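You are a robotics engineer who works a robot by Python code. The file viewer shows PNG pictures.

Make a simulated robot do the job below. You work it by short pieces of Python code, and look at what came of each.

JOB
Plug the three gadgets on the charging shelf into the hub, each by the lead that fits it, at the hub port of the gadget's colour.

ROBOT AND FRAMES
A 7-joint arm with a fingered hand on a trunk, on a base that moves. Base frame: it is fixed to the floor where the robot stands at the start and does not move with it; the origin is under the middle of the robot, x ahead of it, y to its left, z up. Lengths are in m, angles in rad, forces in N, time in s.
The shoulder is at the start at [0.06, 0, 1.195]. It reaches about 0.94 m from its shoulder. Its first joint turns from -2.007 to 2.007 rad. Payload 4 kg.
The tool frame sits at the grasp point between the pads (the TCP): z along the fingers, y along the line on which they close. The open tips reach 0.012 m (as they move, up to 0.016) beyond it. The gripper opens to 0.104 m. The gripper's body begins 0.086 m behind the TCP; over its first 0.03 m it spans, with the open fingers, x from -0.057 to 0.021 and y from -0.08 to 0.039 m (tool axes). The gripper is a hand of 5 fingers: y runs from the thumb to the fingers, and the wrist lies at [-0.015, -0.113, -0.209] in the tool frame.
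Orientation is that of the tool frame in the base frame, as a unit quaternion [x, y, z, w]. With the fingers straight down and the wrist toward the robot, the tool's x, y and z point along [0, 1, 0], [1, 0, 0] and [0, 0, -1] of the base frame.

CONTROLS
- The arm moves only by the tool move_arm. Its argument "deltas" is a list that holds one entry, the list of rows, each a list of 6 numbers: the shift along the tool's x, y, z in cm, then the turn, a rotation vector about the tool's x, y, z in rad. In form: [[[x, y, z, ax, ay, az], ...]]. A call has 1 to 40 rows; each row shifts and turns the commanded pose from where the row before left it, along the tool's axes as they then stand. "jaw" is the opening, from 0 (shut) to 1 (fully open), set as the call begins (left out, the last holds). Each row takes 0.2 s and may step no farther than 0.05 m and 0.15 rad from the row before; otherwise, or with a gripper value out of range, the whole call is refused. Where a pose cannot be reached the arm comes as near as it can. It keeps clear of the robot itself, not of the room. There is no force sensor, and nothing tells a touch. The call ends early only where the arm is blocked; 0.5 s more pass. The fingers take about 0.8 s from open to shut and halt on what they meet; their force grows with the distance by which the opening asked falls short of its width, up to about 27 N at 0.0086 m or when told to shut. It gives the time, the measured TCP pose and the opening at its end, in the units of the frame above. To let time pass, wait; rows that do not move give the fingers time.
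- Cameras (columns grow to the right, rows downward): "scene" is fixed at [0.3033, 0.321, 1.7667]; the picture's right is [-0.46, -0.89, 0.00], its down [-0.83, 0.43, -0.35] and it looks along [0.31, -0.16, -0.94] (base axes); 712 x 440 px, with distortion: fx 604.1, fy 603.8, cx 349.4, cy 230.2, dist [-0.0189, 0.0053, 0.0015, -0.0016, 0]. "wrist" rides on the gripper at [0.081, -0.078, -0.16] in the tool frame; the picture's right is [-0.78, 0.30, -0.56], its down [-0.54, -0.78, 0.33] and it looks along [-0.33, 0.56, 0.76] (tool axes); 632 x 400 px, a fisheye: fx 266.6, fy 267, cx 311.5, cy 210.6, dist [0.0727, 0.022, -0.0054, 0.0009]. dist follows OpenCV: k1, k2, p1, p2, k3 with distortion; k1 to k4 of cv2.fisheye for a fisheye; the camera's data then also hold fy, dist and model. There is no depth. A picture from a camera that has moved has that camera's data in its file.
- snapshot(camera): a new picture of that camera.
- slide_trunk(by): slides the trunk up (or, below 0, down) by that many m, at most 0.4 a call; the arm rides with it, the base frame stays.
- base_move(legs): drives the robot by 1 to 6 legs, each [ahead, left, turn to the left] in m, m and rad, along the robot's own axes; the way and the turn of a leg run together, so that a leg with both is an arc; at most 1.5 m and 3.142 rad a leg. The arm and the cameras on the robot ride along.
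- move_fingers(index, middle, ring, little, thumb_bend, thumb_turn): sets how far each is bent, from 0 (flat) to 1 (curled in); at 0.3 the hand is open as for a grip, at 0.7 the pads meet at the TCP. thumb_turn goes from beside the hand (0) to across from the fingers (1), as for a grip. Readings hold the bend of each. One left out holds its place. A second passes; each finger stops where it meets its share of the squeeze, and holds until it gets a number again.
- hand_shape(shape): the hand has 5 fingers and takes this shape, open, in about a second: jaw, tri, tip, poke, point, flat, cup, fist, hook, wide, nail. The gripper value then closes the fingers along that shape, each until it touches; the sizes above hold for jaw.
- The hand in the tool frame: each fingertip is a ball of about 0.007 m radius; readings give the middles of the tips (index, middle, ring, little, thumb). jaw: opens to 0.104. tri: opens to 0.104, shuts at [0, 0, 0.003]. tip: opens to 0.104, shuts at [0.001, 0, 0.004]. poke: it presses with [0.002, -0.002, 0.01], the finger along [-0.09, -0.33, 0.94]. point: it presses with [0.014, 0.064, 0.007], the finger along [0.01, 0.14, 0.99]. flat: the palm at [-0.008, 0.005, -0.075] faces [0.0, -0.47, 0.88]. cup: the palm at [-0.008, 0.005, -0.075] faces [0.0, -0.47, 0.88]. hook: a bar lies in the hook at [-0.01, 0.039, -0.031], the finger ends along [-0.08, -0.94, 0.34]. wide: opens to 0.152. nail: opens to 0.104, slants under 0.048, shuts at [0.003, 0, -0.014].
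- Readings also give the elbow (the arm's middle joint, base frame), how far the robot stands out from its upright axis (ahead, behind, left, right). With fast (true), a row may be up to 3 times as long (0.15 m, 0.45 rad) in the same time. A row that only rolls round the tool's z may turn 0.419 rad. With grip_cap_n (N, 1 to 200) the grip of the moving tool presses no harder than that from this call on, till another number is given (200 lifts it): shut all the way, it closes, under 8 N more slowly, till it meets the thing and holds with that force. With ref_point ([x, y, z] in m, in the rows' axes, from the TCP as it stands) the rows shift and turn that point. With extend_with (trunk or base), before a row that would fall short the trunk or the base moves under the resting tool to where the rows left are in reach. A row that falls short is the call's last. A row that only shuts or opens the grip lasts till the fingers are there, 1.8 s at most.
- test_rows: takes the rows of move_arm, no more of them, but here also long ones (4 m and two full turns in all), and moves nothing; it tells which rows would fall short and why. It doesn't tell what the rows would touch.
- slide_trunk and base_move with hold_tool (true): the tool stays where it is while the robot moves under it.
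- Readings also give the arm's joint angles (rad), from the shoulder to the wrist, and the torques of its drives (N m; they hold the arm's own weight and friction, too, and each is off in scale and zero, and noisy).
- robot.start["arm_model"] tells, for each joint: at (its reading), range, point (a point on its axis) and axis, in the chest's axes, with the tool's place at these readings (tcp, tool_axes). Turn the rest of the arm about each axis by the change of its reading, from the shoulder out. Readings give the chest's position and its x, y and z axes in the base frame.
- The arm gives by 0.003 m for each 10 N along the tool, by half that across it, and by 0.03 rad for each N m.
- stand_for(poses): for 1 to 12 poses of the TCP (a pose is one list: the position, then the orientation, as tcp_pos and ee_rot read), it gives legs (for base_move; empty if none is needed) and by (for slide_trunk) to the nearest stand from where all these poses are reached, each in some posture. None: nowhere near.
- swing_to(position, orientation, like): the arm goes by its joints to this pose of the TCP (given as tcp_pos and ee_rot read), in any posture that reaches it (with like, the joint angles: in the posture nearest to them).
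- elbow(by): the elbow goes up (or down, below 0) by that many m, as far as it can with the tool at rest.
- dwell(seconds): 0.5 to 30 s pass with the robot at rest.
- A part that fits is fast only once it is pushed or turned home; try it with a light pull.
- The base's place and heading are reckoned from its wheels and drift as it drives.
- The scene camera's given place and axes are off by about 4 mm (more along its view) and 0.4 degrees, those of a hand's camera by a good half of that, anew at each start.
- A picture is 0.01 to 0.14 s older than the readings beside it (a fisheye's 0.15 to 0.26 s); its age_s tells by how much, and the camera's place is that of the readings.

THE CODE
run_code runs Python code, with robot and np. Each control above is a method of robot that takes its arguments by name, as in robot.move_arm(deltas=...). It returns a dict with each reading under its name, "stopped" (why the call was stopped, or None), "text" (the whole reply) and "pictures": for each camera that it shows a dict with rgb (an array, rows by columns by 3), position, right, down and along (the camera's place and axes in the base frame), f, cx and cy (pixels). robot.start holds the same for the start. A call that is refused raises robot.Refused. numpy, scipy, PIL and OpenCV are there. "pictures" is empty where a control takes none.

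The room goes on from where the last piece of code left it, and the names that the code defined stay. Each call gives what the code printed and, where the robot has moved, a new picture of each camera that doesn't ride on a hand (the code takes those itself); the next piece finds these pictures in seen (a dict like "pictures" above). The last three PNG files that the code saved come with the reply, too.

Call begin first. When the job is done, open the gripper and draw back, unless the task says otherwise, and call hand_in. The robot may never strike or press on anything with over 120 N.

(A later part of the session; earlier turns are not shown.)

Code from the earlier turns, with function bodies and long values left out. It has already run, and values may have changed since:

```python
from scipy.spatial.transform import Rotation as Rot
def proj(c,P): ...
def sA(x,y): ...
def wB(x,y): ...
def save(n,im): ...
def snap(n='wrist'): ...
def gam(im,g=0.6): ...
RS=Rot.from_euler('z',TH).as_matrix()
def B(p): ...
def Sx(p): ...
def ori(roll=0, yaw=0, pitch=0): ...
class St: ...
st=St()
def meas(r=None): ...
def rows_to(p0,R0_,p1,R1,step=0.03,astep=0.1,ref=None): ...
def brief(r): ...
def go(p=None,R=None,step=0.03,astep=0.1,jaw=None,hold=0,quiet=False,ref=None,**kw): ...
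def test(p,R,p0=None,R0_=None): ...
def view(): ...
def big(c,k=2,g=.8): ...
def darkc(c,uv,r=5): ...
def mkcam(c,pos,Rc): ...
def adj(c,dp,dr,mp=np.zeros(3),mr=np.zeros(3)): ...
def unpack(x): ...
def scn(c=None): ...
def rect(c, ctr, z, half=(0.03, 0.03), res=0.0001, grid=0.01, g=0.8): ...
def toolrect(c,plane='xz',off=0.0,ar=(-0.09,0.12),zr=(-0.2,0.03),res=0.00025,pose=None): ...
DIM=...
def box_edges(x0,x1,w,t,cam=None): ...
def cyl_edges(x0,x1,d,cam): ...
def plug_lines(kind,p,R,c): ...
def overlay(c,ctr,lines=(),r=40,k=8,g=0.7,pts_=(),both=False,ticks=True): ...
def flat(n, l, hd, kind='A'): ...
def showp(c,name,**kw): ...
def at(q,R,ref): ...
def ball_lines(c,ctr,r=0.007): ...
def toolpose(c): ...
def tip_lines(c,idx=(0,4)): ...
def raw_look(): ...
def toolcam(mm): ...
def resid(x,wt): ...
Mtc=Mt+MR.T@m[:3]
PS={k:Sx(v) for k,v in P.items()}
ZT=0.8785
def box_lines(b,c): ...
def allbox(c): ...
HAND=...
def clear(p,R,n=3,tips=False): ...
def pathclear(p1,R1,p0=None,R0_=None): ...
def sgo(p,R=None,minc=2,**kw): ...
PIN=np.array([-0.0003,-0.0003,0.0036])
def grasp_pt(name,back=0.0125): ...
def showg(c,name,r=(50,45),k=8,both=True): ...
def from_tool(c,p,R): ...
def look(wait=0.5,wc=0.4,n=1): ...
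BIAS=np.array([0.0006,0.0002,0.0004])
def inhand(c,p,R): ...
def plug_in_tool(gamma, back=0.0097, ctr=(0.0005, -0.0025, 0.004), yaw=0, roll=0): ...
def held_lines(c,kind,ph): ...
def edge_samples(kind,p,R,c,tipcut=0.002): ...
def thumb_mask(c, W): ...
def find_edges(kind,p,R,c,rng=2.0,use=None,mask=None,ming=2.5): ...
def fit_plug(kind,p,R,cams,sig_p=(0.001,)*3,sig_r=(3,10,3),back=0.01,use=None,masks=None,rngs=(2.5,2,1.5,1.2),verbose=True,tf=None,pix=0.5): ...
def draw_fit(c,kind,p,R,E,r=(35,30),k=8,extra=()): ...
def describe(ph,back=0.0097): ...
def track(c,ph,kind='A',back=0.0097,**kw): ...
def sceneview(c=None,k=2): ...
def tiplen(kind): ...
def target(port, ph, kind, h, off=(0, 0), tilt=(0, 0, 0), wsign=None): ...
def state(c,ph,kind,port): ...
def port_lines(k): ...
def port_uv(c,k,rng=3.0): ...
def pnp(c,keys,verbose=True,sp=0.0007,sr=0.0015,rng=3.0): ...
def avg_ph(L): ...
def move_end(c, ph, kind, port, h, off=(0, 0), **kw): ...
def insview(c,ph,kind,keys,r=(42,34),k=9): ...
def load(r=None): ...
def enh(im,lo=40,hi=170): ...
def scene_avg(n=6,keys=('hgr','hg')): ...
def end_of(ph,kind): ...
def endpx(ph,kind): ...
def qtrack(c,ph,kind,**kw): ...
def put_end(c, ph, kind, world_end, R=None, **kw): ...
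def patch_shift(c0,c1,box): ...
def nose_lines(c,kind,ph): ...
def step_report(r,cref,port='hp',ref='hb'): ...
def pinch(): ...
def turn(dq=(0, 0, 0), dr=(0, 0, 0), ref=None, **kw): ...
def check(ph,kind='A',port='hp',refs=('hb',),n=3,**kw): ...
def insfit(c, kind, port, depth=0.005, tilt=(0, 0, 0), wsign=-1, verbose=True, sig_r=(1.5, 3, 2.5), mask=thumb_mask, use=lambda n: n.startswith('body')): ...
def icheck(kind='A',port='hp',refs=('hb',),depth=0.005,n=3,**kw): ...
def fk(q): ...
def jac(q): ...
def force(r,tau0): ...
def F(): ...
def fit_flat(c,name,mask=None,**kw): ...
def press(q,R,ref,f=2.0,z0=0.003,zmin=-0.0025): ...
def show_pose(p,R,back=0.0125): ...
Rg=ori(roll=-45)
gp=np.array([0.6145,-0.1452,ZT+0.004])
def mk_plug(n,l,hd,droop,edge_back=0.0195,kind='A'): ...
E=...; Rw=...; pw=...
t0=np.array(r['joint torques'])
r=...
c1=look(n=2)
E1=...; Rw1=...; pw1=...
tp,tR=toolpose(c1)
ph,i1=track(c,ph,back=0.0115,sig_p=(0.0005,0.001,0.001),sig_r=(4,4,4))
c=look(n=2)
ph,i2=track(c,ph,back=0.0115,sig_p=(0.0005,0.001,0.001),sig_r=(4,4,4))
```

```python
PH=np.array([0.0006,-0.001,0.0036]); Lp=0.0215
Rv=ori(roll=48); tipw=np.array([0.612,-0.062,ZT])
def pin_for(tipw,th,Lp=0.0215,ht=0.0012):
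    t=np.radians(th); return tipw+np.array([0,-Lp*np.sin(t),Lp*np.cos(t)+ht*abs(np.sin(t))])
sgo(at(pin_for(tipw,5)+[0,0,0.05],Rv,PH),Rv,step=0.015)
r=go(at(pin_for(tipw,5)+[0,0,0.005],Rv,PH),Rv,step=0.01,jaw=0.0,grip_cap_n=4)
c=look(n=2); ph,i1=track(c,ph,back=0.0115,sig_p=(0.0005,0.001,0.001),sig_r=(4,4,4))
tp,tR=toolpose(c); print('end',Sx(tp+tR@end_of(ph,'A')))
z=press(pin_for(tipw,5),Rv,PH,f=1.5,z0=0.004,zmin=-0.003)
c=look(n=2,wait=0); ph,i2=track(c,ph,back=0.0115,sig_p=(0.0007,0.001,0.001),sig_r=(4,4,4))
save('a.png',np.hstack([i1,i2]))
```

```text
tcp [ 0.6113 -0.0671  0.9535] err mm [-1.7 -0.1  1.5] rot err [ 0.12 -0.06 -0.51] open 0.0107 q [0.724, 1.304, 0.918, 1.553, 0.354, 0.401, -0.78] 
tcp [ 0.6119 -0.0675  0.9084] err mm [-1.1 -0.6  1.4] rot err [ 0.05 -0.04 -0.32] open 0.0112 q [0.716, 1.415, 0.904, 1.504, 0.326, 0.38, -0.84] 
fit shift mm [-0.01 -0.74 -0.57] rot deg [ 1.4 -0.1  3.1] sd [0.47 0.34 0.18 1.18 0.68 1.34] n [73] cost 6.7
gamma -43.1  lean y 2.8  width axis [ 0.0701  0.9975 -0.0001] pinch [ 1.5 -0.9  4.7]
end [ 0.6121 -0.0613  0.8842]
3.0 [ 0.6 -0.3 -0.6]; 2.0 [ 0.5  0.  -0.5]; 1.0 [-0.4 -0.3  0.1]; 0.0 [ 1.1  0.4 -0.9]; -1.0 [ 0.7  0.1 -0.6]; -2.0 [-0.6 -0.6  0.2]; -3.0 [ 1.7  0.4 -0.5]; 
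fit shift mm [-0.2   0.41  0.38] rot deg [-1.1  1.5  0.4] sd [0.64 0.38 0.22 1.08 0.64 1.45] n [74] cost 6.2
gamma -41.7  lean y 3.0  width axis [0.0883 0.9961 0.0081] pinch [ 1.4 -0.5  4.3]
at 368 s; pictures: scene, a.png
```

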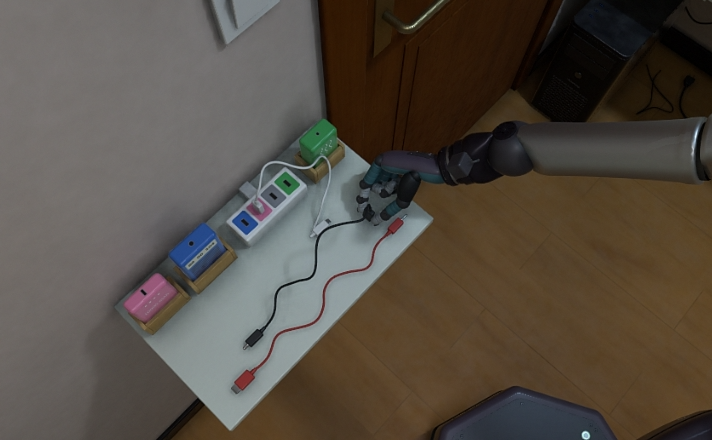

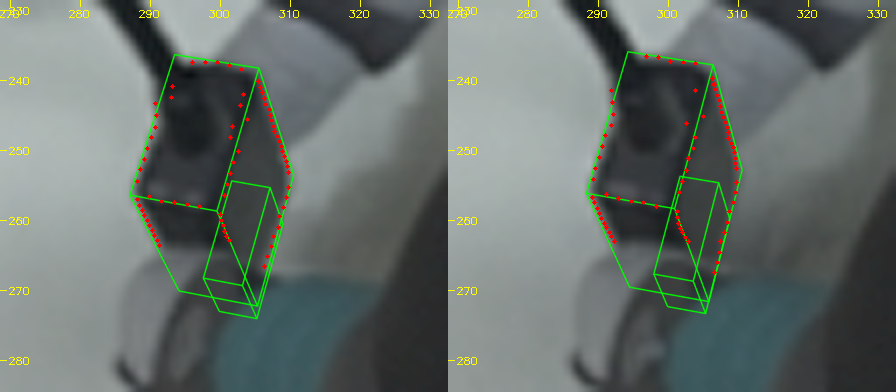

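```python
def repivot(ph,dg,back):
    ctr=ph[0]-back*ph[1][:,0]; R=Rot.from_euler('y',dg,degrees=True).as_matrix()@ph[1]; return ctr+back*R[:,0],R
def best_track(c,ph,kind,dgs,back,**kw):
    best=None; tp,tR=toolpose(c)
    for dg in dgs:
        p_,E=fit_plug(kind,*repivot(ph,dg,back),[c],tf=[(tp,tR)],masks=[thumb_mask],back=back,verbose=False,sig_p=(0.001,0.0007,0.0007),sig_r=(3,5,3),**kw)
        sc_=sum(e[4]*np.exp(-((proj(c,tp+tR@(p_[0]+p_[1]@e[1]))-e[2])@e[3])**2/0.5) for e in E[0])/len(edge_samples(kind,tp+tR@p_[0],tR@p_[1],c))
        if best is None or sc_>best[0]: best=(sc_,p_,E)
    ph=best[1]; describe(ph,back); return ph,draw_fit(c,kind,tp+tR@ph[0],tR@ph[1],best[2][0],r=(30,26),k=7)
ims=[]
for th in (15,27):
    r=go(at(pin_for(tipw,th)+[0,0,-0.003],Rv,PH),Rv,step=0.002,quiet=True)
    c=look(n=2,wait=0); ph,im=best_track(c,ph,'A',(0,6,12),0.0115); ims.append(im); print(r['fingertips'][0],r['fingertips'][4])
save('a.png',np.hstack(ims))
```

```text
gamma -34.8  lean y 1.6  width axis [0.0622 0.998  0.0096] pinch [ 1.3 -0.5  4.3]
[0.0004, 0.0112, 0.0033] [-0.0005, -0.0164, 0.0025]
gamma -25.4  lean y 1.4  width axis [ 0.039   0.9992 -0.0085] pinch [ 1.4 -0.   4.3]
[0.0004, 0.0112, 0.0033] [-0.0005, -0.0164, 0.0025]
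at 370 s; pictures: scene, a.png
```

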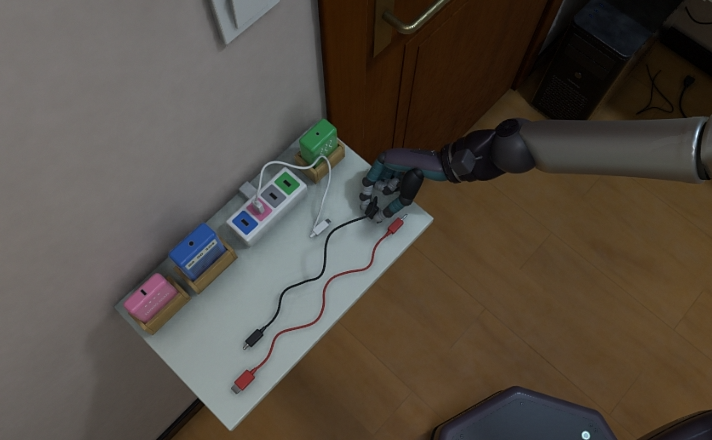

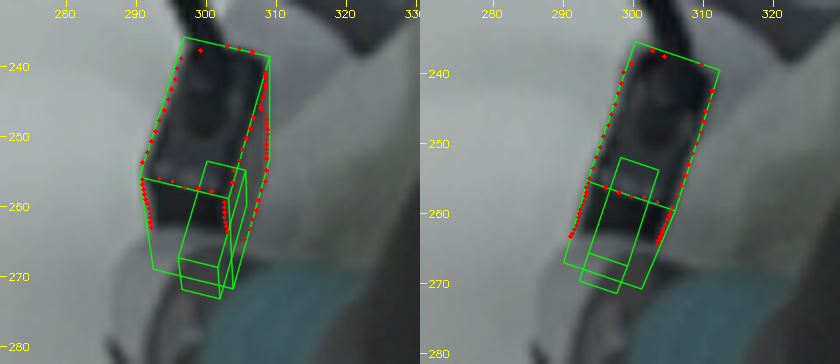

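```python
ims=[]
for th,rl,dgs in ((36,42,(8,14,20)),(39,30,(8,14,20))):
    Rv=ori(roll=rl); r=go(at(pin_for(tipw,th)+[0,0,-0.003],Rv,PH),Rv,step=0.002,astep=0.04,ref=PH,quiet=True)
    c=look(n=2,wait=0); ph,im=best_track(c,ph,'A',dgs,0.0115); ims.append(im); print(r['fingertips'][0],r['fingertips'][4])
ims.append(overlay(c,(310,250),r=(45,39),k=5)[:364,:420])
save('a.png',np.hstack(ims))
```

```text
gamma -12.0  lean y 1.3  width axis [-0.0217  0.9994 -0.028 ] pinch [0.8 0.1 3.7]
[0.0004, 0.0112, 0.0033] [-0.0005, -0.0164, 0.0025]
gamma 1.0  lean y -0.5  width axis [-0.0144  0.9999  0.0082] pinch [ 0.4 -0.2  3.4]
[0.0004, 0.0112, 0.0033] [-0.0005, -0.0164, 0.0025]
at 373 s; pictures: scene, a.png
```

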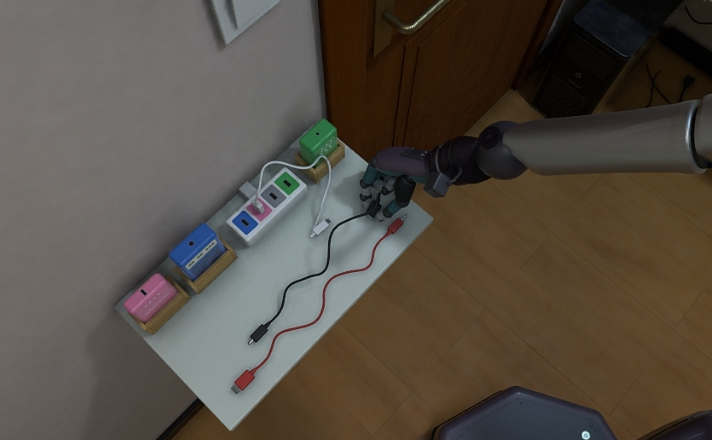

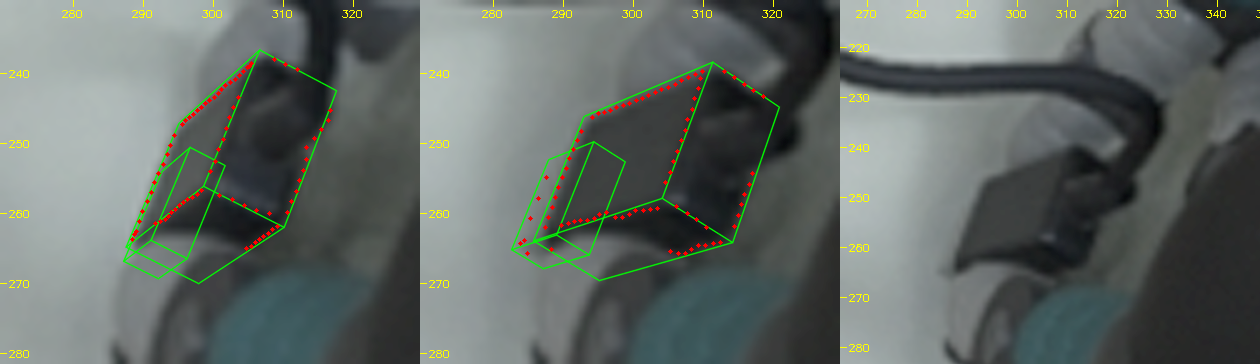

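```python
Rv=ori(roll=21); r=go(at(pin_for(tipw,39)+[0,0,-0.003],Rv,PH),Rv,step=0.002,astep=0.04,ref=PH,quiet=True)
go(Sx(st.p)+[0,0,0.001],jaw=0.0,grip_cap_n=10,quiet=True)
go(Sx(st.p)+[0,0,0.03],step=0.008,quiet=True)
c=look(n=2,wait=0); ph,i1=best_track(c,ph,'A',(3,8),0.0115); print(st.last['fingertips'])
for b in (0,5,10,15): R=ori(roll=-b,pitch=3); print(b,clear(at(PS['hb']+[0,0,0.011],R,PH),R,3))
sgo([0.60,-0.02,0.99],ori(roll=5),step=0.015,quiet=True)
sgo([0.63,0.07,1.02],ori(roll=-5),step=0.015,quiet=True)
c=look(n=2,wait=0); ph,i2=best_track(c,ph,'A',(0,),0.0115)
save('a.png',np.hstack([i1,i2])); save('b.png',big(c,1.5))
```

```text
gamma 6.0  lean y -2.1  width axis [0.0229 0.9991 0.0349] pinch [0.4 0.1 2.8]
[[0.0016, 0.0119, 0.004], [-0.0078, -0.0026, -0.0571], [-0.025, -0.0042, -0.0647], [-0.0369, -0.0053, -0.0699], [0.001, -0.0146, 0.0036]]
0 [(14.4, 'ipip', 'wall'), (15.8, 'idip', 'hub'), (19.3, 'mpip', 'wall')]
5 [(14.4, 'ipip', 'wall'), (15.6, 'idip', 'hub'), (19.4, 'mpip', 'wall')]
10 [(14.3, 'ipip', 'wall'), (15.4, 'idip', 'hub'), (17.8, 'imcp', 'blue')]
15 [(11.5, 'imcp', 'blue'), (14.3, 'ipip', 'wall'), (14.3, 'palm1', 'blue')]
gamma 6.0  lean y -1.6  width axis [0.0237 0.9994 0.025 ] pinch [ 0.4 -0.   2.8]
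at 381 s; pictures: scene, a.png, b.png
```

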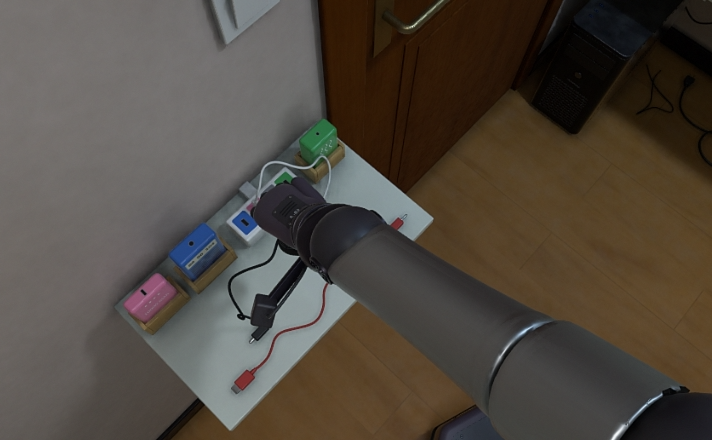

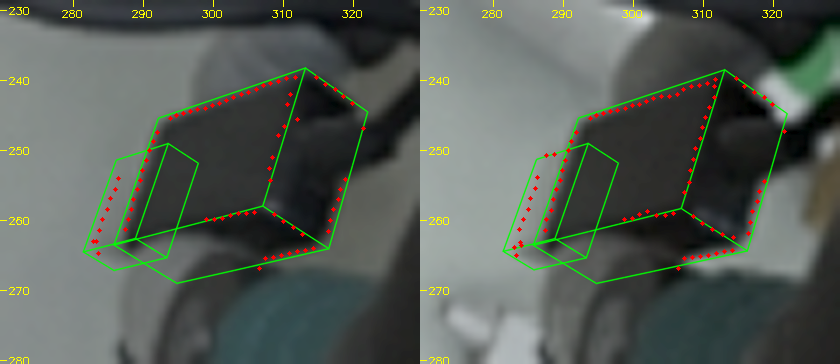

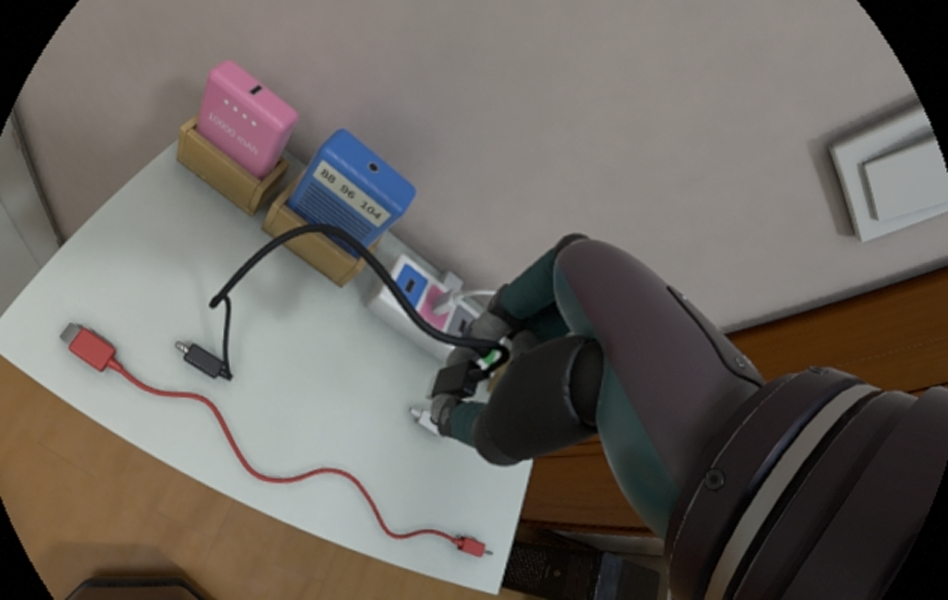

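```python
p,R=target('hb',ph,'A',0.014); print(p,clear(p,R))
sgo(p+[-0.06,0,0.012],R,step=0.012,quiet=True)
sgo(p+[-0.02,0,0.003],R,step=0.008,quiet=True)
r=sgo(p+BIAS,R,step=0.005); tau0=np.array(r['joint torques'])
c=look(n=3,wait=0); ph,i2=best_track(c,ph,'A',(0,),0.0115); print(st.last['fingertips'])
c=pnp(c,['bport','hb']); state(c,ph,'A','hb')
save('a.png',overlay(c,(285,255),held_lines(c,'A',ph)+port_lines('hb'),r=(44,34),k=8,both=True,g=0.6)); save('b.png',big(c,1.5))
```

```text
[0.7342 0.078  0.95  ] [(14.4, 'ipip', 'wall'), (18.9, 'iprox', 'wall'), (19.8, 'mpip', 'wall')]
tcp [0.7341 0.0779 0.952 ] err mm [-0.8 -0.3  1.6] rot err [0.09 0.12 0.08] open 0.0115 q [-0.803, 1.065, -0.49, 1.257, 0.459, 0.267, -0.068] 
gamma 5.4  lean y -1.8  width axis [0.0445 0.9986 0.0274] pinch [ 0.5 -0.1  2.7]
[[0.0016, 0.0119, 0.004], [-0.0078, -0.0026, -0.0571], [-0.025, -0.0042, -0.0647], [-0.0369, -0.0053, -0.0699], [0.001, -0.0146, 0.0036]]
pnp shift mm [-1.18 -0.23 -1.12] rot [-0.01 -0.02  0.03] res {'bport': [-0.0, 0.1], 'hb': [-0.0, -0.0]}
end rel port mm [-1.55 -0.48 14.25] axis tilt n,l deg [-0.3 -0.5] twist 1.3
at 387 s; pictures: scene, a.png, b.png
```

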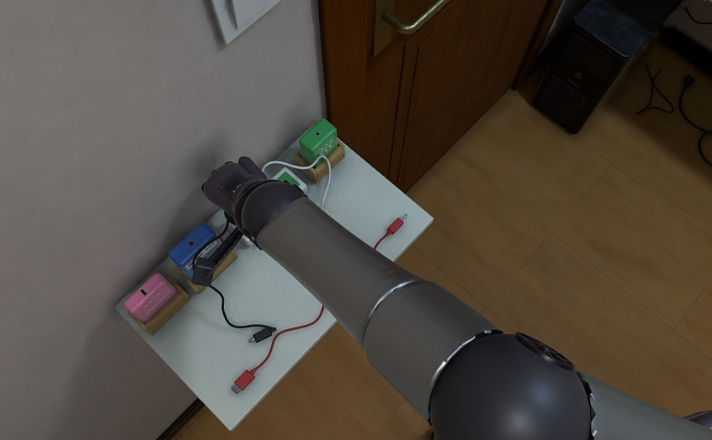

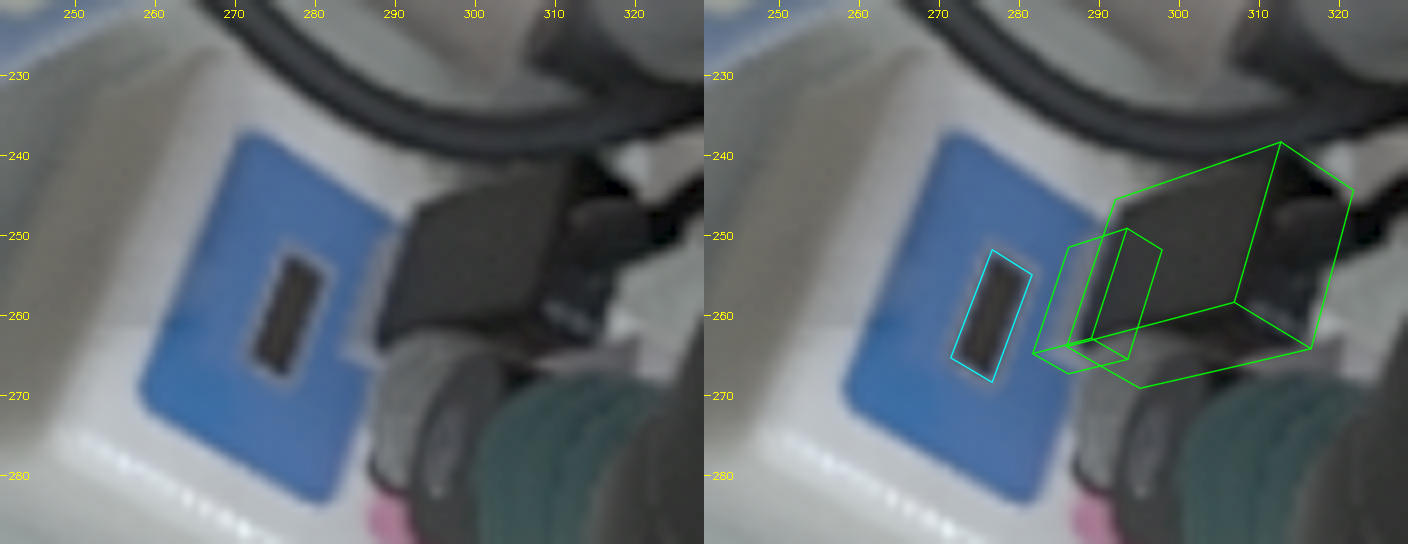

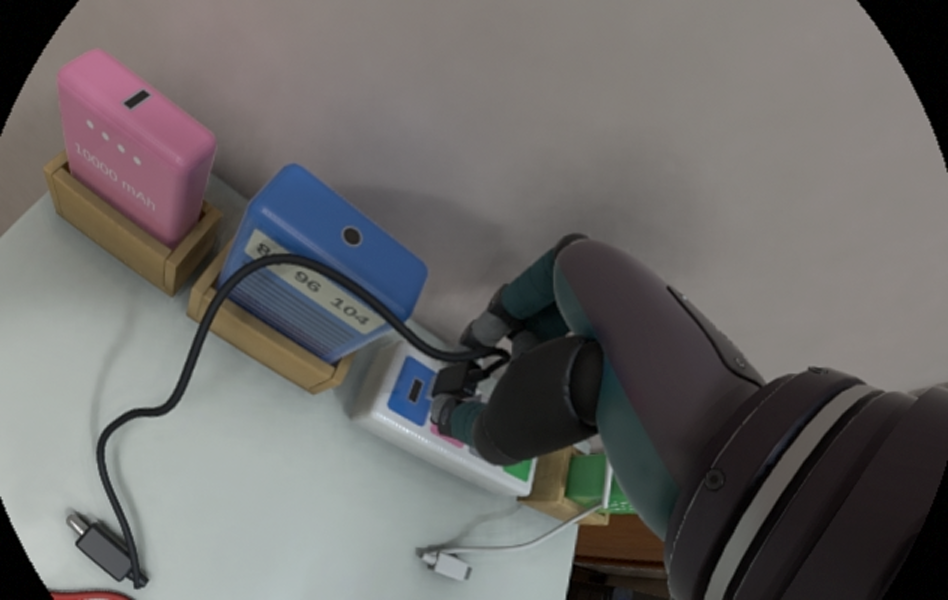

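```python
def approach(c,ph,kind,port,refs,ss,box,thr=0.55,zoom=(34,24),ctr=(298,255),k=7):
    v=RS.T@toolpose(c)[1]@(Mtc-end_of(ph,kind)); v/=np.linalg.norm(v); cref=c; ims=[]
    for j,s_ in enumerate(ss):
        tp,tR=toolpose(c); cur=Sx(tp+tR@end_of(ph,kind)); want=PS[port]+s_*v
        d=want-cur
        if j>0: d=(s_-ss[j-1])*v+0.6*(PS[port]+ss[j-1]*v-cur)
        r=go(Sx(st.p)+d,step=0.003,quiet=True)
        c=look(wait=0,n=2,wc=0.6); c=pnp(c,refs,verbose=False,rng=3.5,sp=0.001)
        sh=patch_shift(cref,c,box); tp,tR=toolpose(c); e=Sx(tp+tR@end_of(ph,kind))-PS[port]
        print('s %.1f'%(s_*1000),'end',np.round(e*1000,1),'px',np.round(endpx(ph,kind)-proj(c,B(PS[port])),1),'shift',sh,'F',force(r,tau0)[0])
        ims.append(overlay(c,ctr,port_lines(port),r=zoom,k=k,g=0.55))
        if np.linalg.norm(sh[0])>thr: break
    ims=ims[-3:]; save('a.png',np.hstack(ims)); return c,v
c,v=approach(c,ph,'A','hb',['bport'],[0.008,0.005,0.003,0.0015,0,-0.0015,-0.003,-0.0045],(288,312,246,264))
```

```text
s 8.0 end [-2.1  2.2  7.1] px [ 2.2 -0.3] shift (array([ 0.125, -0.25 ]), 0.95) F [ 0.   0.2 -0.4]
s 5.0 end [-1.1  2.4  4.5] px [ 0.4 -1.1] shift (array([ 0.125, -0.25 ]), 0.95) F [-1.3 -0.2  1.1]
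s 3.0 end [-1.1  2.3  2.4] px [-0.9 -0.6] shift (array([ 0.125, -0.375]), 0.95) F [-1.1 -0.1  0.9]
s 1.5 end [-1.2  1.5  0.6] px [-1.4  0.3] shift (array([ 0.125, -0.5  ]), 0.95) F [-0.9  0.   0.4]
s 0.0 end [-0.  -0.2  0. ] px [0.2 0.2] shift (array([-0.125, -0.25 ]), 0.94) F [ 0.1  0.5 -0.3]
s -1.5 end [ 0.5 -0.8 -1.6] px [-0.2  0.3] shift (array([-0.125, -0.375]), 0.93) F [-0.9  0.   0.8]
s -3.0 end [ 0.8 -1.7 -2.6] px [0.1 0.7] shift (array([-0.125, -0.375]), 0.92) F [-0.   0.1 -0. ]
s -4.5 end [ 2.1 -1.8 -3.4] px [ 0.1 -0.6] shift (array([-0.125, -0.375]), 0.89) F [-1.4 -0.4  1.4]
at 392 s; pictures: scene, a.png
```

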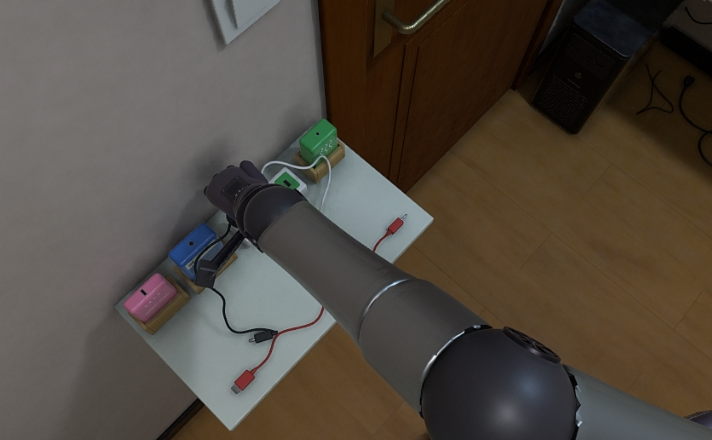

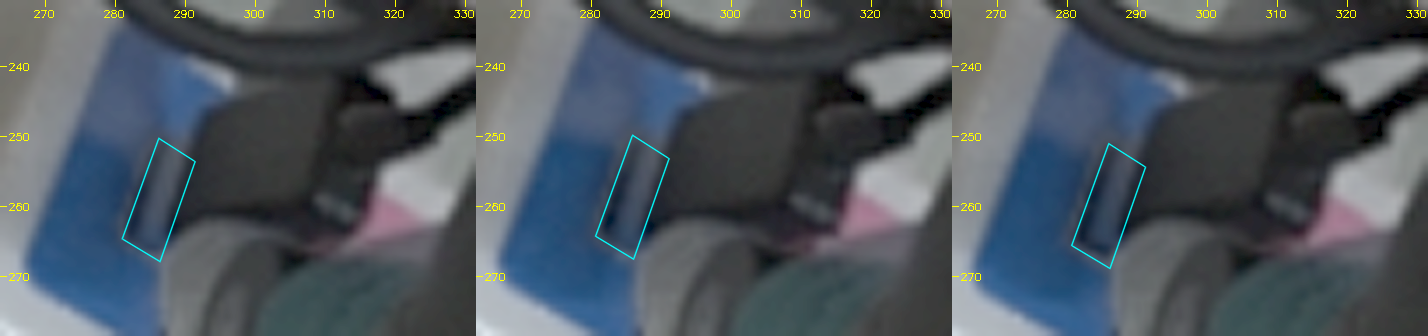

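```python
c,v=approach(c,ph,'A','hb',['bport'],[-0.0058,-0.007,-0.0082],(288,312,246,264),thr=0.4,zoom=(26,20),ctr=(296,256),k=10)
print(st.last['fingertips'])
```

```text
s -5.8 end [ 2.2 -2.7 -4.6] px [0.2 0.1] shift (array([0.125, 0.   ]), 0.98) F [-0.7  0.4  2. ]
s -7.0 end [ 2.2 -3.6 -6. ] px [0.  0.9] shift (array([ 0.   , -0.125]), 0.93) F [-0.4  0.3  2.1]
s -8.2 end [ 3.1 -3.7 -6.7] px [-0.1  0.1] shift (array([0., 0.]), 0.92) F [-2.2  0.4  3.5]
[[0.0017, 0.011, 0.0041], [-0.0078, -0.0026, -0.0571], [-0.025, -0.0042, -0.0647], [-0.0369, -0.0053, -0.0699], [0.001, -0.0146, 0.0036]]
at 394 s; pictures: scene, a.png
```

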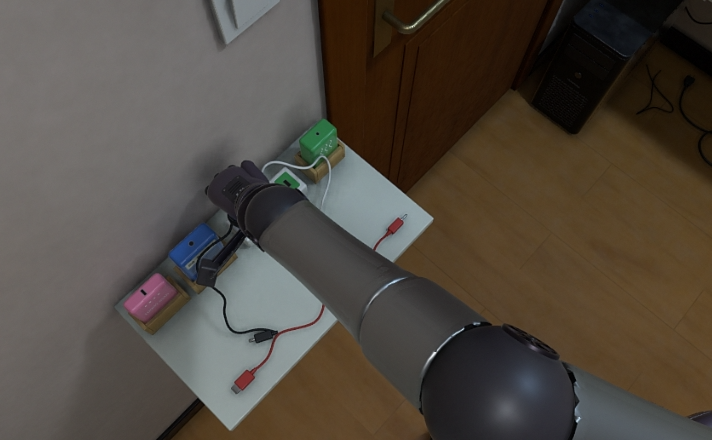

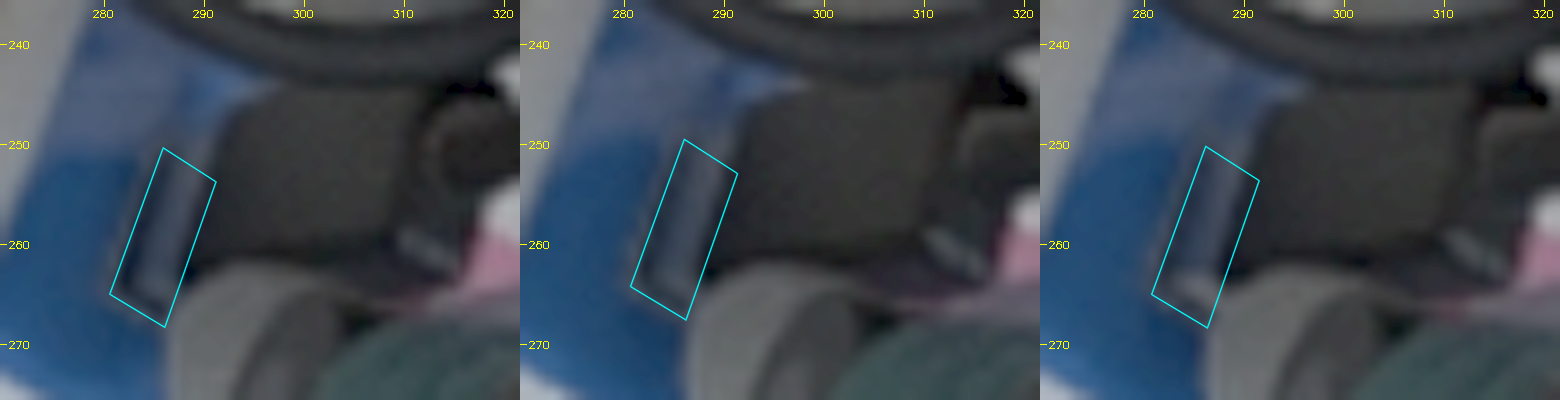

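```python
def icheck(kind,port,refs,depth,n=3,zoom=(30,22),ctr=(298,255),**kw):
    c=look(wait=0,n=n,wc=0.4); c=pnp(c,list(refs),verbose=False,rng=4,sp=0.001)
    pp,RR,gap=insfit(c,kind,port,depth,**kw); r=st.last; tp,tR=toolpose(c)
    print('   balls',[np.round((Sx(tp+tR@t)-PS[port])*1000,1).tolist() for t in c['tips'][[0,4]]],'tool-cmd',np.round(Sx(tp-st.p)*1000,1),'F',force(r,tau0)[0])
    return c,gap,overlay(c,ctr,plug_lines(kind,pp,RR,c)+port_lines(port),r=zoom,k=8,g=0.55,both=True)
c,gap,i1=icheck('A','hb',['bport'],0.002,sig_r=(3,5,5),wsign=1)
save('a.png',i1)
```

```text
gap mm 8.65 depth 1.35 tilt n,l [-0.6  1.6] twist 0.8 score 31.5
   balls [[14.0, -2.6, 13.8], [-11.6, -2.8, 13.7]] tool-cmd [-1.8 -0.8  0. ] F [-2.2  0.4  3.5]
at 394 s; pictures: a.png
```

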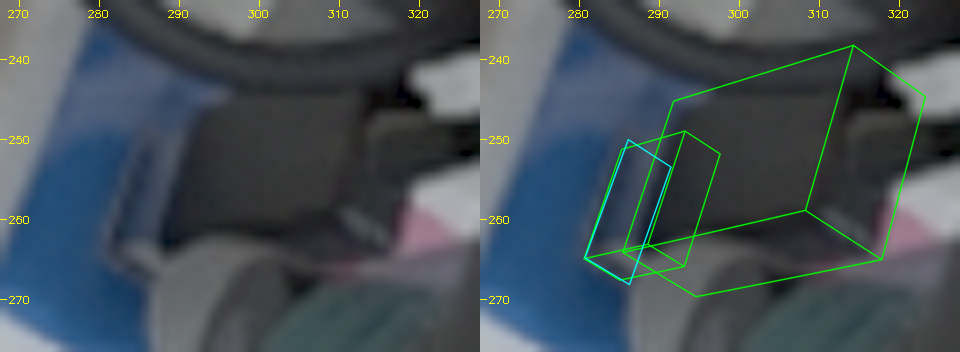

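```python
turn((-1.2,0.6,-1.5),jaw=0.0,grip_cap_n=11); c,gap,i1=icheck('A','hb',['bport'],0.0025,sig_r=(3,4,4),wsign=1)
for i in range(2):
    turn((-0.3,0,-1.5)); c,gap,i2=icheck('A','hb',['bport'],0.0105-gap,sig_r=(3,4,4),wsign=1)
print(st.last['fingertips'])
save('a.png',np.vstack([i1,i2]))
```

```text
gap mm 8.60 depth 1.40 tilt n,l [-0.3  3.6] twist 2.0 score 26.1
   balls [[14.2, -4.1, 14.3], [-11.3, -3.2, 13.7]] tool-cmd [-0.3 -1.9  1.5] F [-0.6  0.4  4.4]
gap mm 8.46 depth 1.54 tilt n,l [0.8 2.9] twist 1.6 score 24.8
   balls [[13.9, -3.8, 13.7], [-11.6, -3.0, 13.1]] tool-cmd [-0.3 -1.6  2.5] F [-1.2  0.2  6.7]
gap mm 8.19 depth 1.81 tilt n,l [0.4 2.9] twist 0.5 score 26.4
   balls [[13.9, -3.7, 13.3], [-11.5, -2.9, 12.6]] tool-cmd [ 0.  -1.5  3.5] F [-1.1 -0.1  7.9]
[[0.0007, 0.0109, 0.0037], [-0.0078, -0.0026, -0.0571], [-0.025, -0.0042, -0.0647], [-0.0369, -0.0053, -0.0699], [0.001, -0.0146, 0.0036]]
at 396 s; pictures: scene, a.png
```

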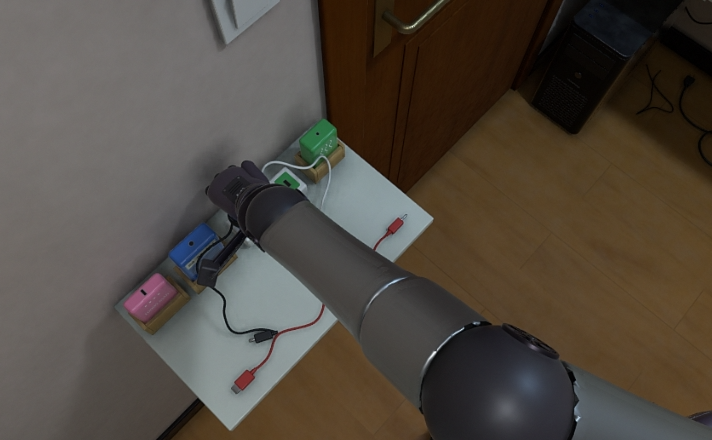

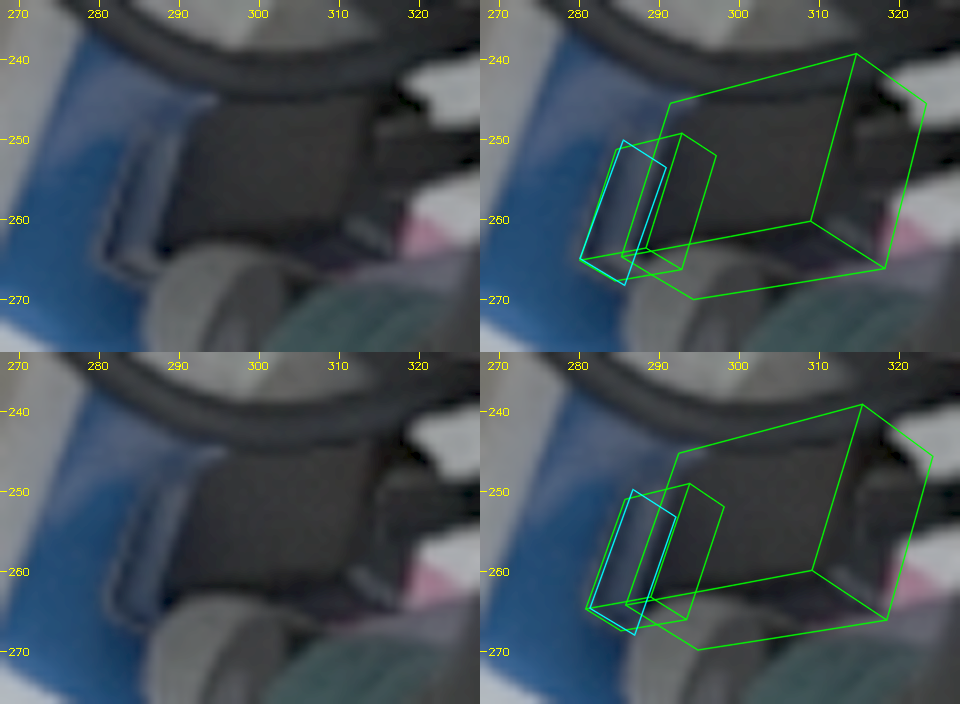

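```python
c=look(wait=0,n=4,wc=0.3); c=pnp(c,['bport'],verbose=False,sp=0.001)
wl=plug_lines('A',B(PS['hp']),RS@np.stack([[0,0,-1.],[-1.,0,0],np.cross([0,0,-1.],[-1.,0,0])],1),c)
save('a.png',overlay(c,(330,260),wl+[(np.array([B(PS['hp']+[0,0,h]) for h in (0.025,0.035,0.05)]),(255,0,0))],r=(80,60),k=7,g=0.5))
tp,tR=toolpose(c)
for k_ in ('mdip','rdip','ldip','mpip','rpip'): print(k_,np.round((Sx(tp+tR@np.array(HAND[k_][0]))-PS['hp'])*1000,1))
print([np.round((Sx(tp+tR@t)-PS['hp'])*1000,1) for t in c['tips'][1:4]])
```

```text
mdip [ 4.7 19.1 46. ]
rdip [ 4.1  2.9 54.7]
ldip [ 2.5 -8.9 66.9]
mpip [32.6 15.4 46.1]
rpip [29.  -1.7 54.8]
[array([-1.7, 24.4, 74.5]), array([-3.9,  8.1, 83.8]), array([-5.4, -3.2, 90.1])]
at 396 s; pictures: a.png
```

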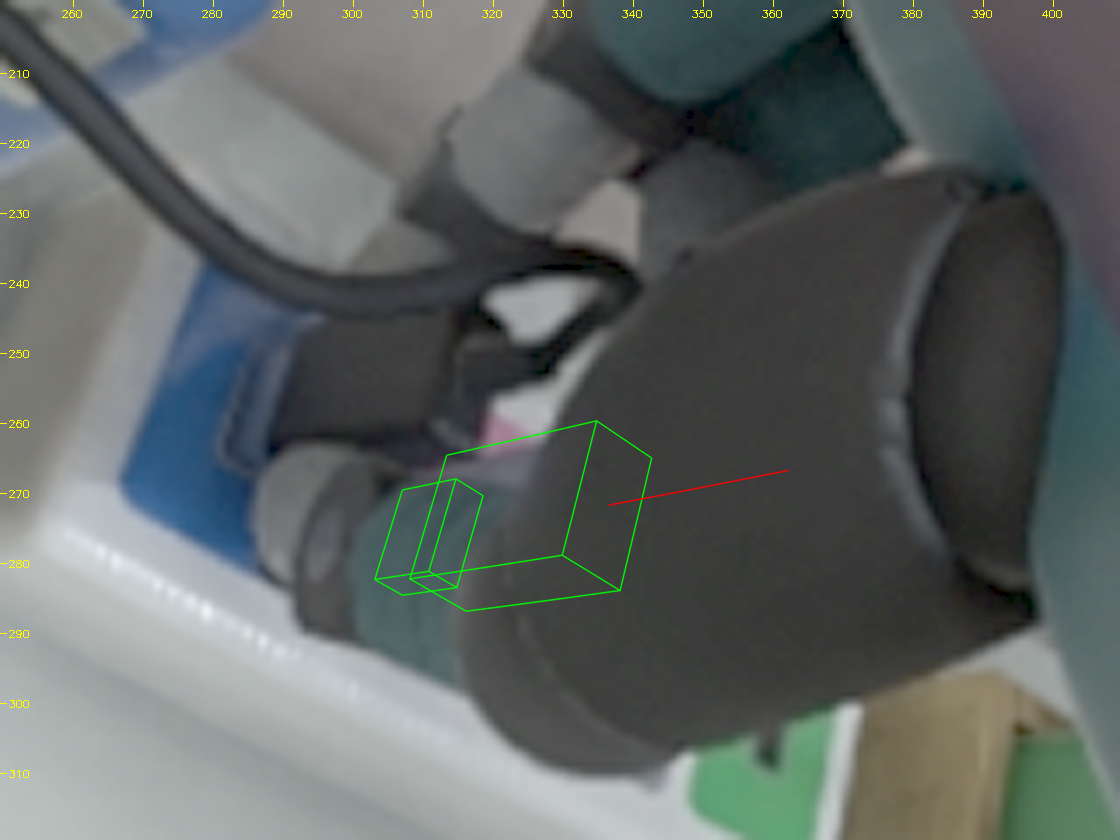

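```python
def torq(n=4,dt=0.5):
    T=[]
    for _ in range(n): st.last=robot.dwell(seconds=dt); T.append(st.last['joint torques'])
    return np.array(T)
T=torq(3); print(T,tau0)
q_=st.last['joint angles']; t,P_,A=fk(q_); d=T.mean(0)-tau0; w=1/np.array([.5,.6,.4,.4,.08,.1,.05])
for name,off in (('pinch',(0,0,-0.004)),('white top',(0,-0.028,0.03)),('own rear',(0,0,0.03)),('palm/blue',(0,0.05,0.06)),('wall',(0.05,0,0.03))):
    J=np.cross(A,t+B(off)-P_)@RS; Fv=np.linalg.lstsq(-J*w[:,None],d*w,rcond=None)[0]; print(name,np.round(Fv,1),np.round((d+J@Fv)*w,1),round(float((((d+J@Fv)*w)**2).sum()),1))
c,gap,i2=icheck('A','hb',['bport'],0.0105-gap,sig_r=(3,4,4),wsign=1)
```

```text
[[  0.28 -15.6   -2.13  -3.59  -0.1    0.06  -0.13]
 [  0.5  -16.33  -2.15  -3.71  -0.07  -0.15  -0.12]
 [  0.51 -16.49  -2.26  -3.61  -0.12  -0.08  -0.16]] [  0.01 -20.49  -3.98  -6.29  -0.03  -0.77  -0.01]
pinch [-0.6  0.3  7.4] [ 0.3 -0.7  1.6  0.6 -0.1 -0.6 -1.6] 6.5
white top [-0.8  0.8  7.2] [-0.4 -0.3  2.   0.8 -1.6 -0.2 -3.7] 21.7
own rear [-0.6  0.2  7.4] [ 0.5 -0.6  1.5  0.7 -0.3 -0.7 -1.7] 6.9
palm/blue [-1.7 -0.8  7.6] [ 1.4 -0.6  1.5  1.7  2.1  0.8  1.5] 14.8
wall [-2.7 -0.2  7.6] [ 0.6 -0.7  1.2  1.8 -0.4 -1.1 -1.4] 8.8
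gap mm 7.52 depth 2.48 tilt n,l [0.1 2.3] twist 1.4 score 23.8
   balls [[14.2, -3.6, 12.3], [-11.3, -2.8, 11.6]] tool-cmd [ 0.3 -1.4  2.5] F [-0.2  0.3  6.9]
at 397 s; pictures: scene
```

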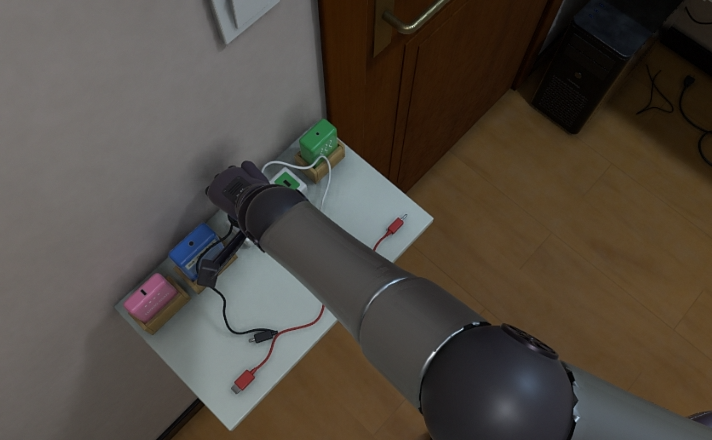

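```python
for i in range(3):
    turn((-0.2,0.6,-1.5),jaw=0.0,grip_cap_n=13); c,gap,i2=icheck('A','hb',['bport'],0.0105-gap,sig_r=(3,4,4),wsign=1)
    if i==0: i1=i2
    if force(st.last,tau0)[0][2]>13: break
print(st.last['fingertips'])
save('a.png',np.vstack([i1,i2]))
```

```text
gap mm 6.80 depth 3.20 tilt n,l [-0.   3.1] twist 0.5 score 28.4
   balls [[14.3, -3.6, 12.1], [-11.2, -2.8, 11.4]] tool-cmd [ 0.6 -2.   3.8] F [-0.7 -0.2  7.9]
gap mm 6.20 depth 3.80 tilt n,l [0.1 2.5] twist -0.3 score 27.3
   balls [[14.2, -3.1, 10.8], [-11.3, -2.3, 10.1]] tool-cmd [ 0.6 -2.1  4. ] F [-0.7 -0.   9.8]
gap mm 5.42 depth 4.58 tilt n,l [-0.2  1.6] twist -0.2 score 31.5
   balls [[14.3, -2.6, 10.1], [-11.2, -3.9, 9.7]] tool-cmd [ 1.  -2.2  4.8] F [-0.8 -0.7 10.6]
[[0.0007, 0.0109, 0.0037], [-0.0078, -0.0026, -0.0571], [-0.025, -0.0042, -0.0647], [-0.0369, -0.0053, -0.0699], [-0.0012, -0.0146, 0.0035]]
at 399 s; pictures: scene, a.png
```

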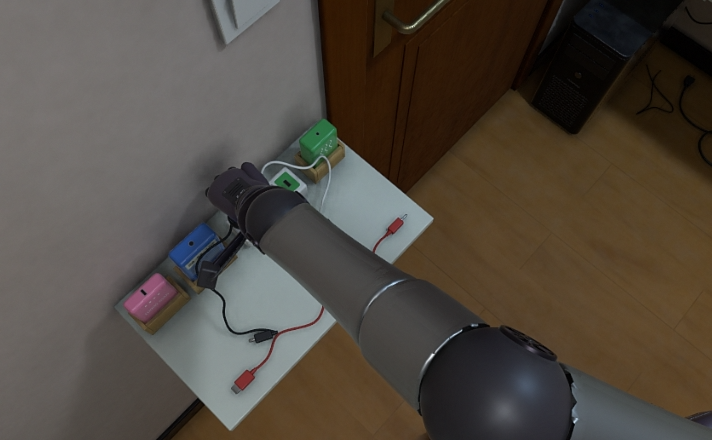

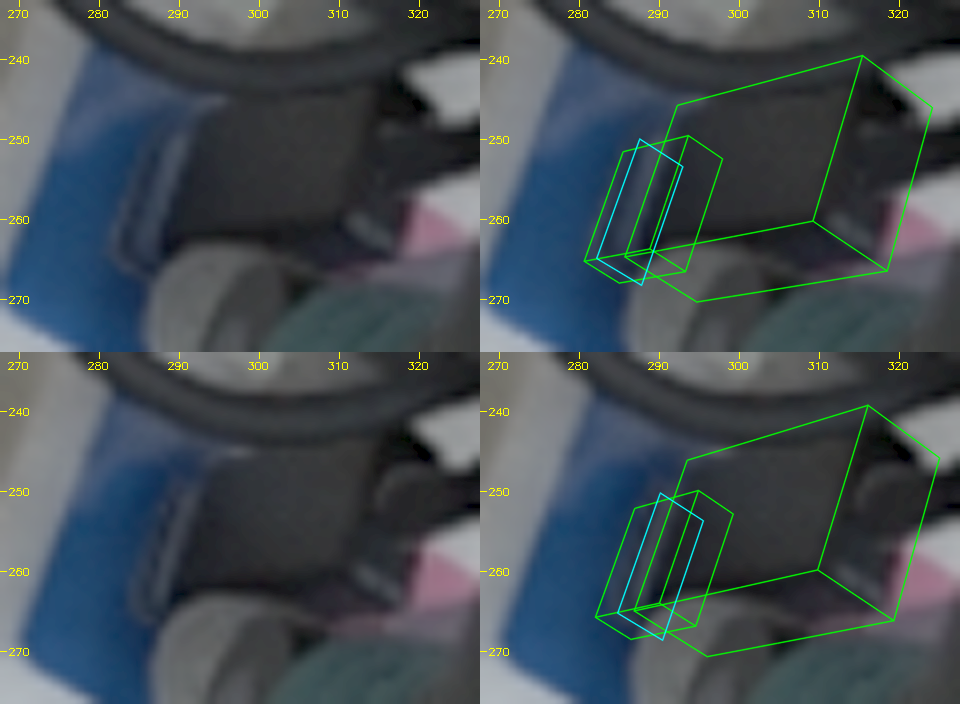

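```python
turn((-0.2,0.5,-1.3)); c,gap,i1=icheck('A','hb',['bport'],0.0105-gap,sig_r=(3,4,4),wsign=1)
turn((1.3,-1.0,5.5),step=0.003)
go(jaw=0.21,hold=1,quiet=True,grip_cap_n=4)
c,gap,i1=icheck('A','hb',['bport'],0.0102-gap,sig_r=(5,6,6),wsign=1)
turn((0,2.5,11),step=0.004)
c,gap,i2=icheck('A','hb',['bport'],0.0102-gap,sig_r=(5,6,6),wsign=1)
save('a.png',np.vstack([i1,i2]))
```

```text
gap mm 3.97 depth 6.03 tilt n,l [-1.1 -0.9] twist 0.5 score 28.6
   balls [[14.4, -1.5, 8.7], [-11.1, -2.9, 8.3]] tool-cmd [ 1.3 -1.6  4.7] F [ 0.2 -0.1  9.3]
gap mm 2.30 depth 7.70 tilt n,l [-0.7  0.9] twist -3.1 score 40.7
   balls [[19.3, -2.4, 9.0], [-17.4, -2.1, 8.5]] tool-cmd [-1.9 -1.3 -0.6] F [ 1.4 -0.3 -1.8]
gap mm 2.92 depth 7.08 tilt n,l [-0.4 -1.5] twist 0.8 score 30.3
   balls [[19.4, 0.8, 20.3], [-17.3, 1.2, 19.8]] tool-cmd [-1.8 -0.5 -0.3] F [ 0.2 -0.3 -0.1]
at 404 s; pictures: scene, a.png
```

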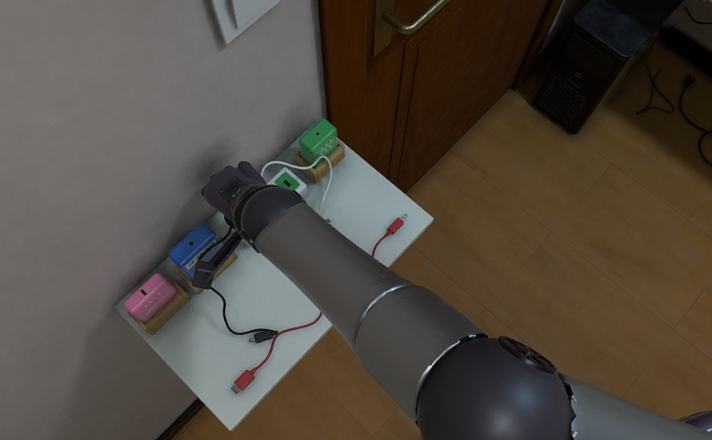

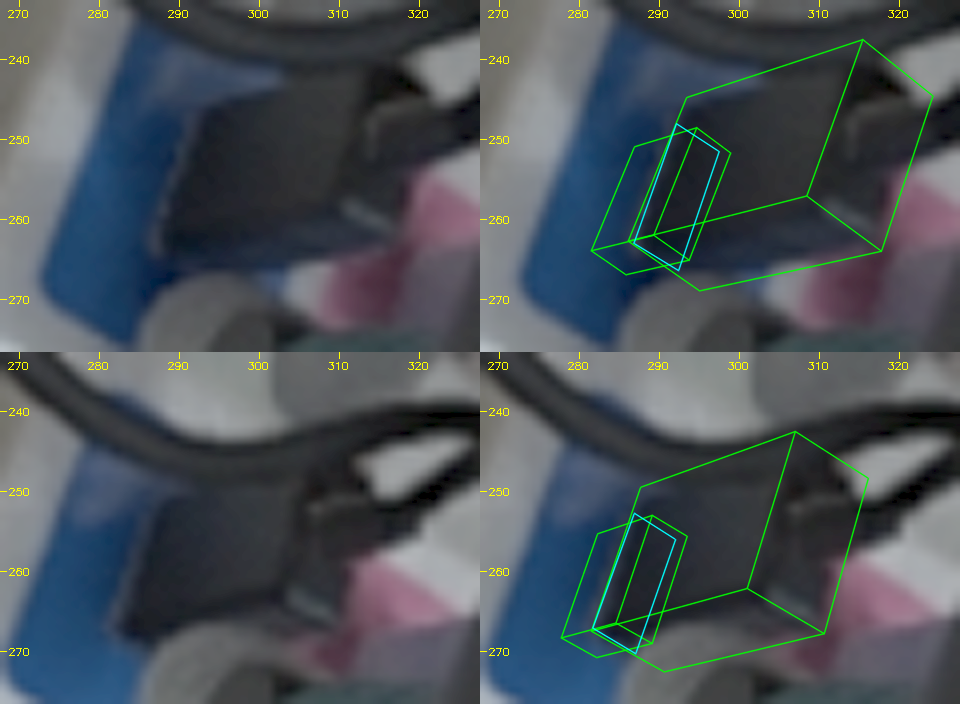

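```python
r=turn((0,-1.5,-0.8)); tau0=np.array(r['joint torques'])
go(jaw=0.0,hold=3,quiet=True,grip_cap_n=6); go(jaw=0.0,hold=1,quiet=True,grip_cap_n=14); print(st.last['fingertips'])
def push_home(kind,port,refs,gap,n=6,dz=1.8,fmax=13,comp=(-0.3,0.15),**kw):
    L=tiplen(kind); ims=[]
    for i in range(n):
        turn((comp[0],comp[1],-dz),step=0.002); c,gap,im=icheck(kind,port,refs,min(L-gap+0.0005,L-0.0004),**kw); ims.append(im)
        if force(st.last,tau0)[0][2]>fmax: break
    save('a.png',np.vstack([ims[0],ims[-1]])); return c,gap
c,gap=push_home('A','hb',['bport'],gap,sig_r=(2,2,2),wsign=1)
print(st.last['fingertips'])
```

```text
[[0.0003, 0.0106, 0.0036], [-0.0072, -0.0016, -0.0581], [-0.0247, -0.0049, -0.0648], [-0.0374, -0.0061, -0.0699], [0.0001, -0.0152, 0.0024]]
gap mm 2.19 depth 7.81 tilt n,l [-0.2 -1.3] twist 0.2 score 25.1
   balls [[13.0, -1.3, 19.4], [-12.8, -0.8, 19.9]] tool-cmd [-0.8 -1.1  1.4] F [-1.1  0.8  2.6]
gap mm 2.33 depth 7.67 tilt n,l [ 0.  -1.2] twist -0.1 score 27.4
   balls [[13.1, -1.5, 18.9], [-12.7, -1.1, 19.4]] tool-cmd [-0.4 -1.6  2.7] F [-1.6 -0.1  6.7]
gap mm 2.27 depth 7.73 tilt n,l [-0.8 -1.3] twist 0.7 score 27.2
   balls [[13.3, -1.6, 18.2], [-12.6, -1.1, 18.6]] tool-cmd [ 0.  -1.8  3.8] F [-1.6 -0.3  8.2]
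gap mm 1.60 depth 8.40 tilt n,l [-0.2 -1.2] twist -1.0 score 27.4
   balls [[13.8, -1.4, 16.7], [-11.8, -2.4, 16.4]] tool-cmd [ 0.9 -1.7  4.1] F [-2.  -0.   9.3]
gap mm 1.06 depth 8.94 tilt n,l [-1.7 -1.7] twist -0.5 score 28.0
   balls [[14.1, -1.2, 16.2], [-11.5, -2.2, 15.9]] tool-cmd [ 1.5 -1.7  5.4] F [-2.6 -0.6 11.3]
gap mm 0.20 depth 9.80 tilt n,l [-0.4 -1.8] twist 0.3 score 24.3
   balls [[14.2, -0.8, 15.3], [-11.5, -1.8, 15.0]] tool-cmd [ 1.8 -1.5  6.3] F [-0.8 -0.9 12.1]
[[0.0003, 0.0106, 0.0036], [-0.0072, -0.0016, -0.0581], [-0.0247, -0.0049, -0.0648], [-0.0374, -0.0061, -0.0699], [-0.0012, -0.015, 0.0033]]
at 410 s; pictures: scene, a.png
```

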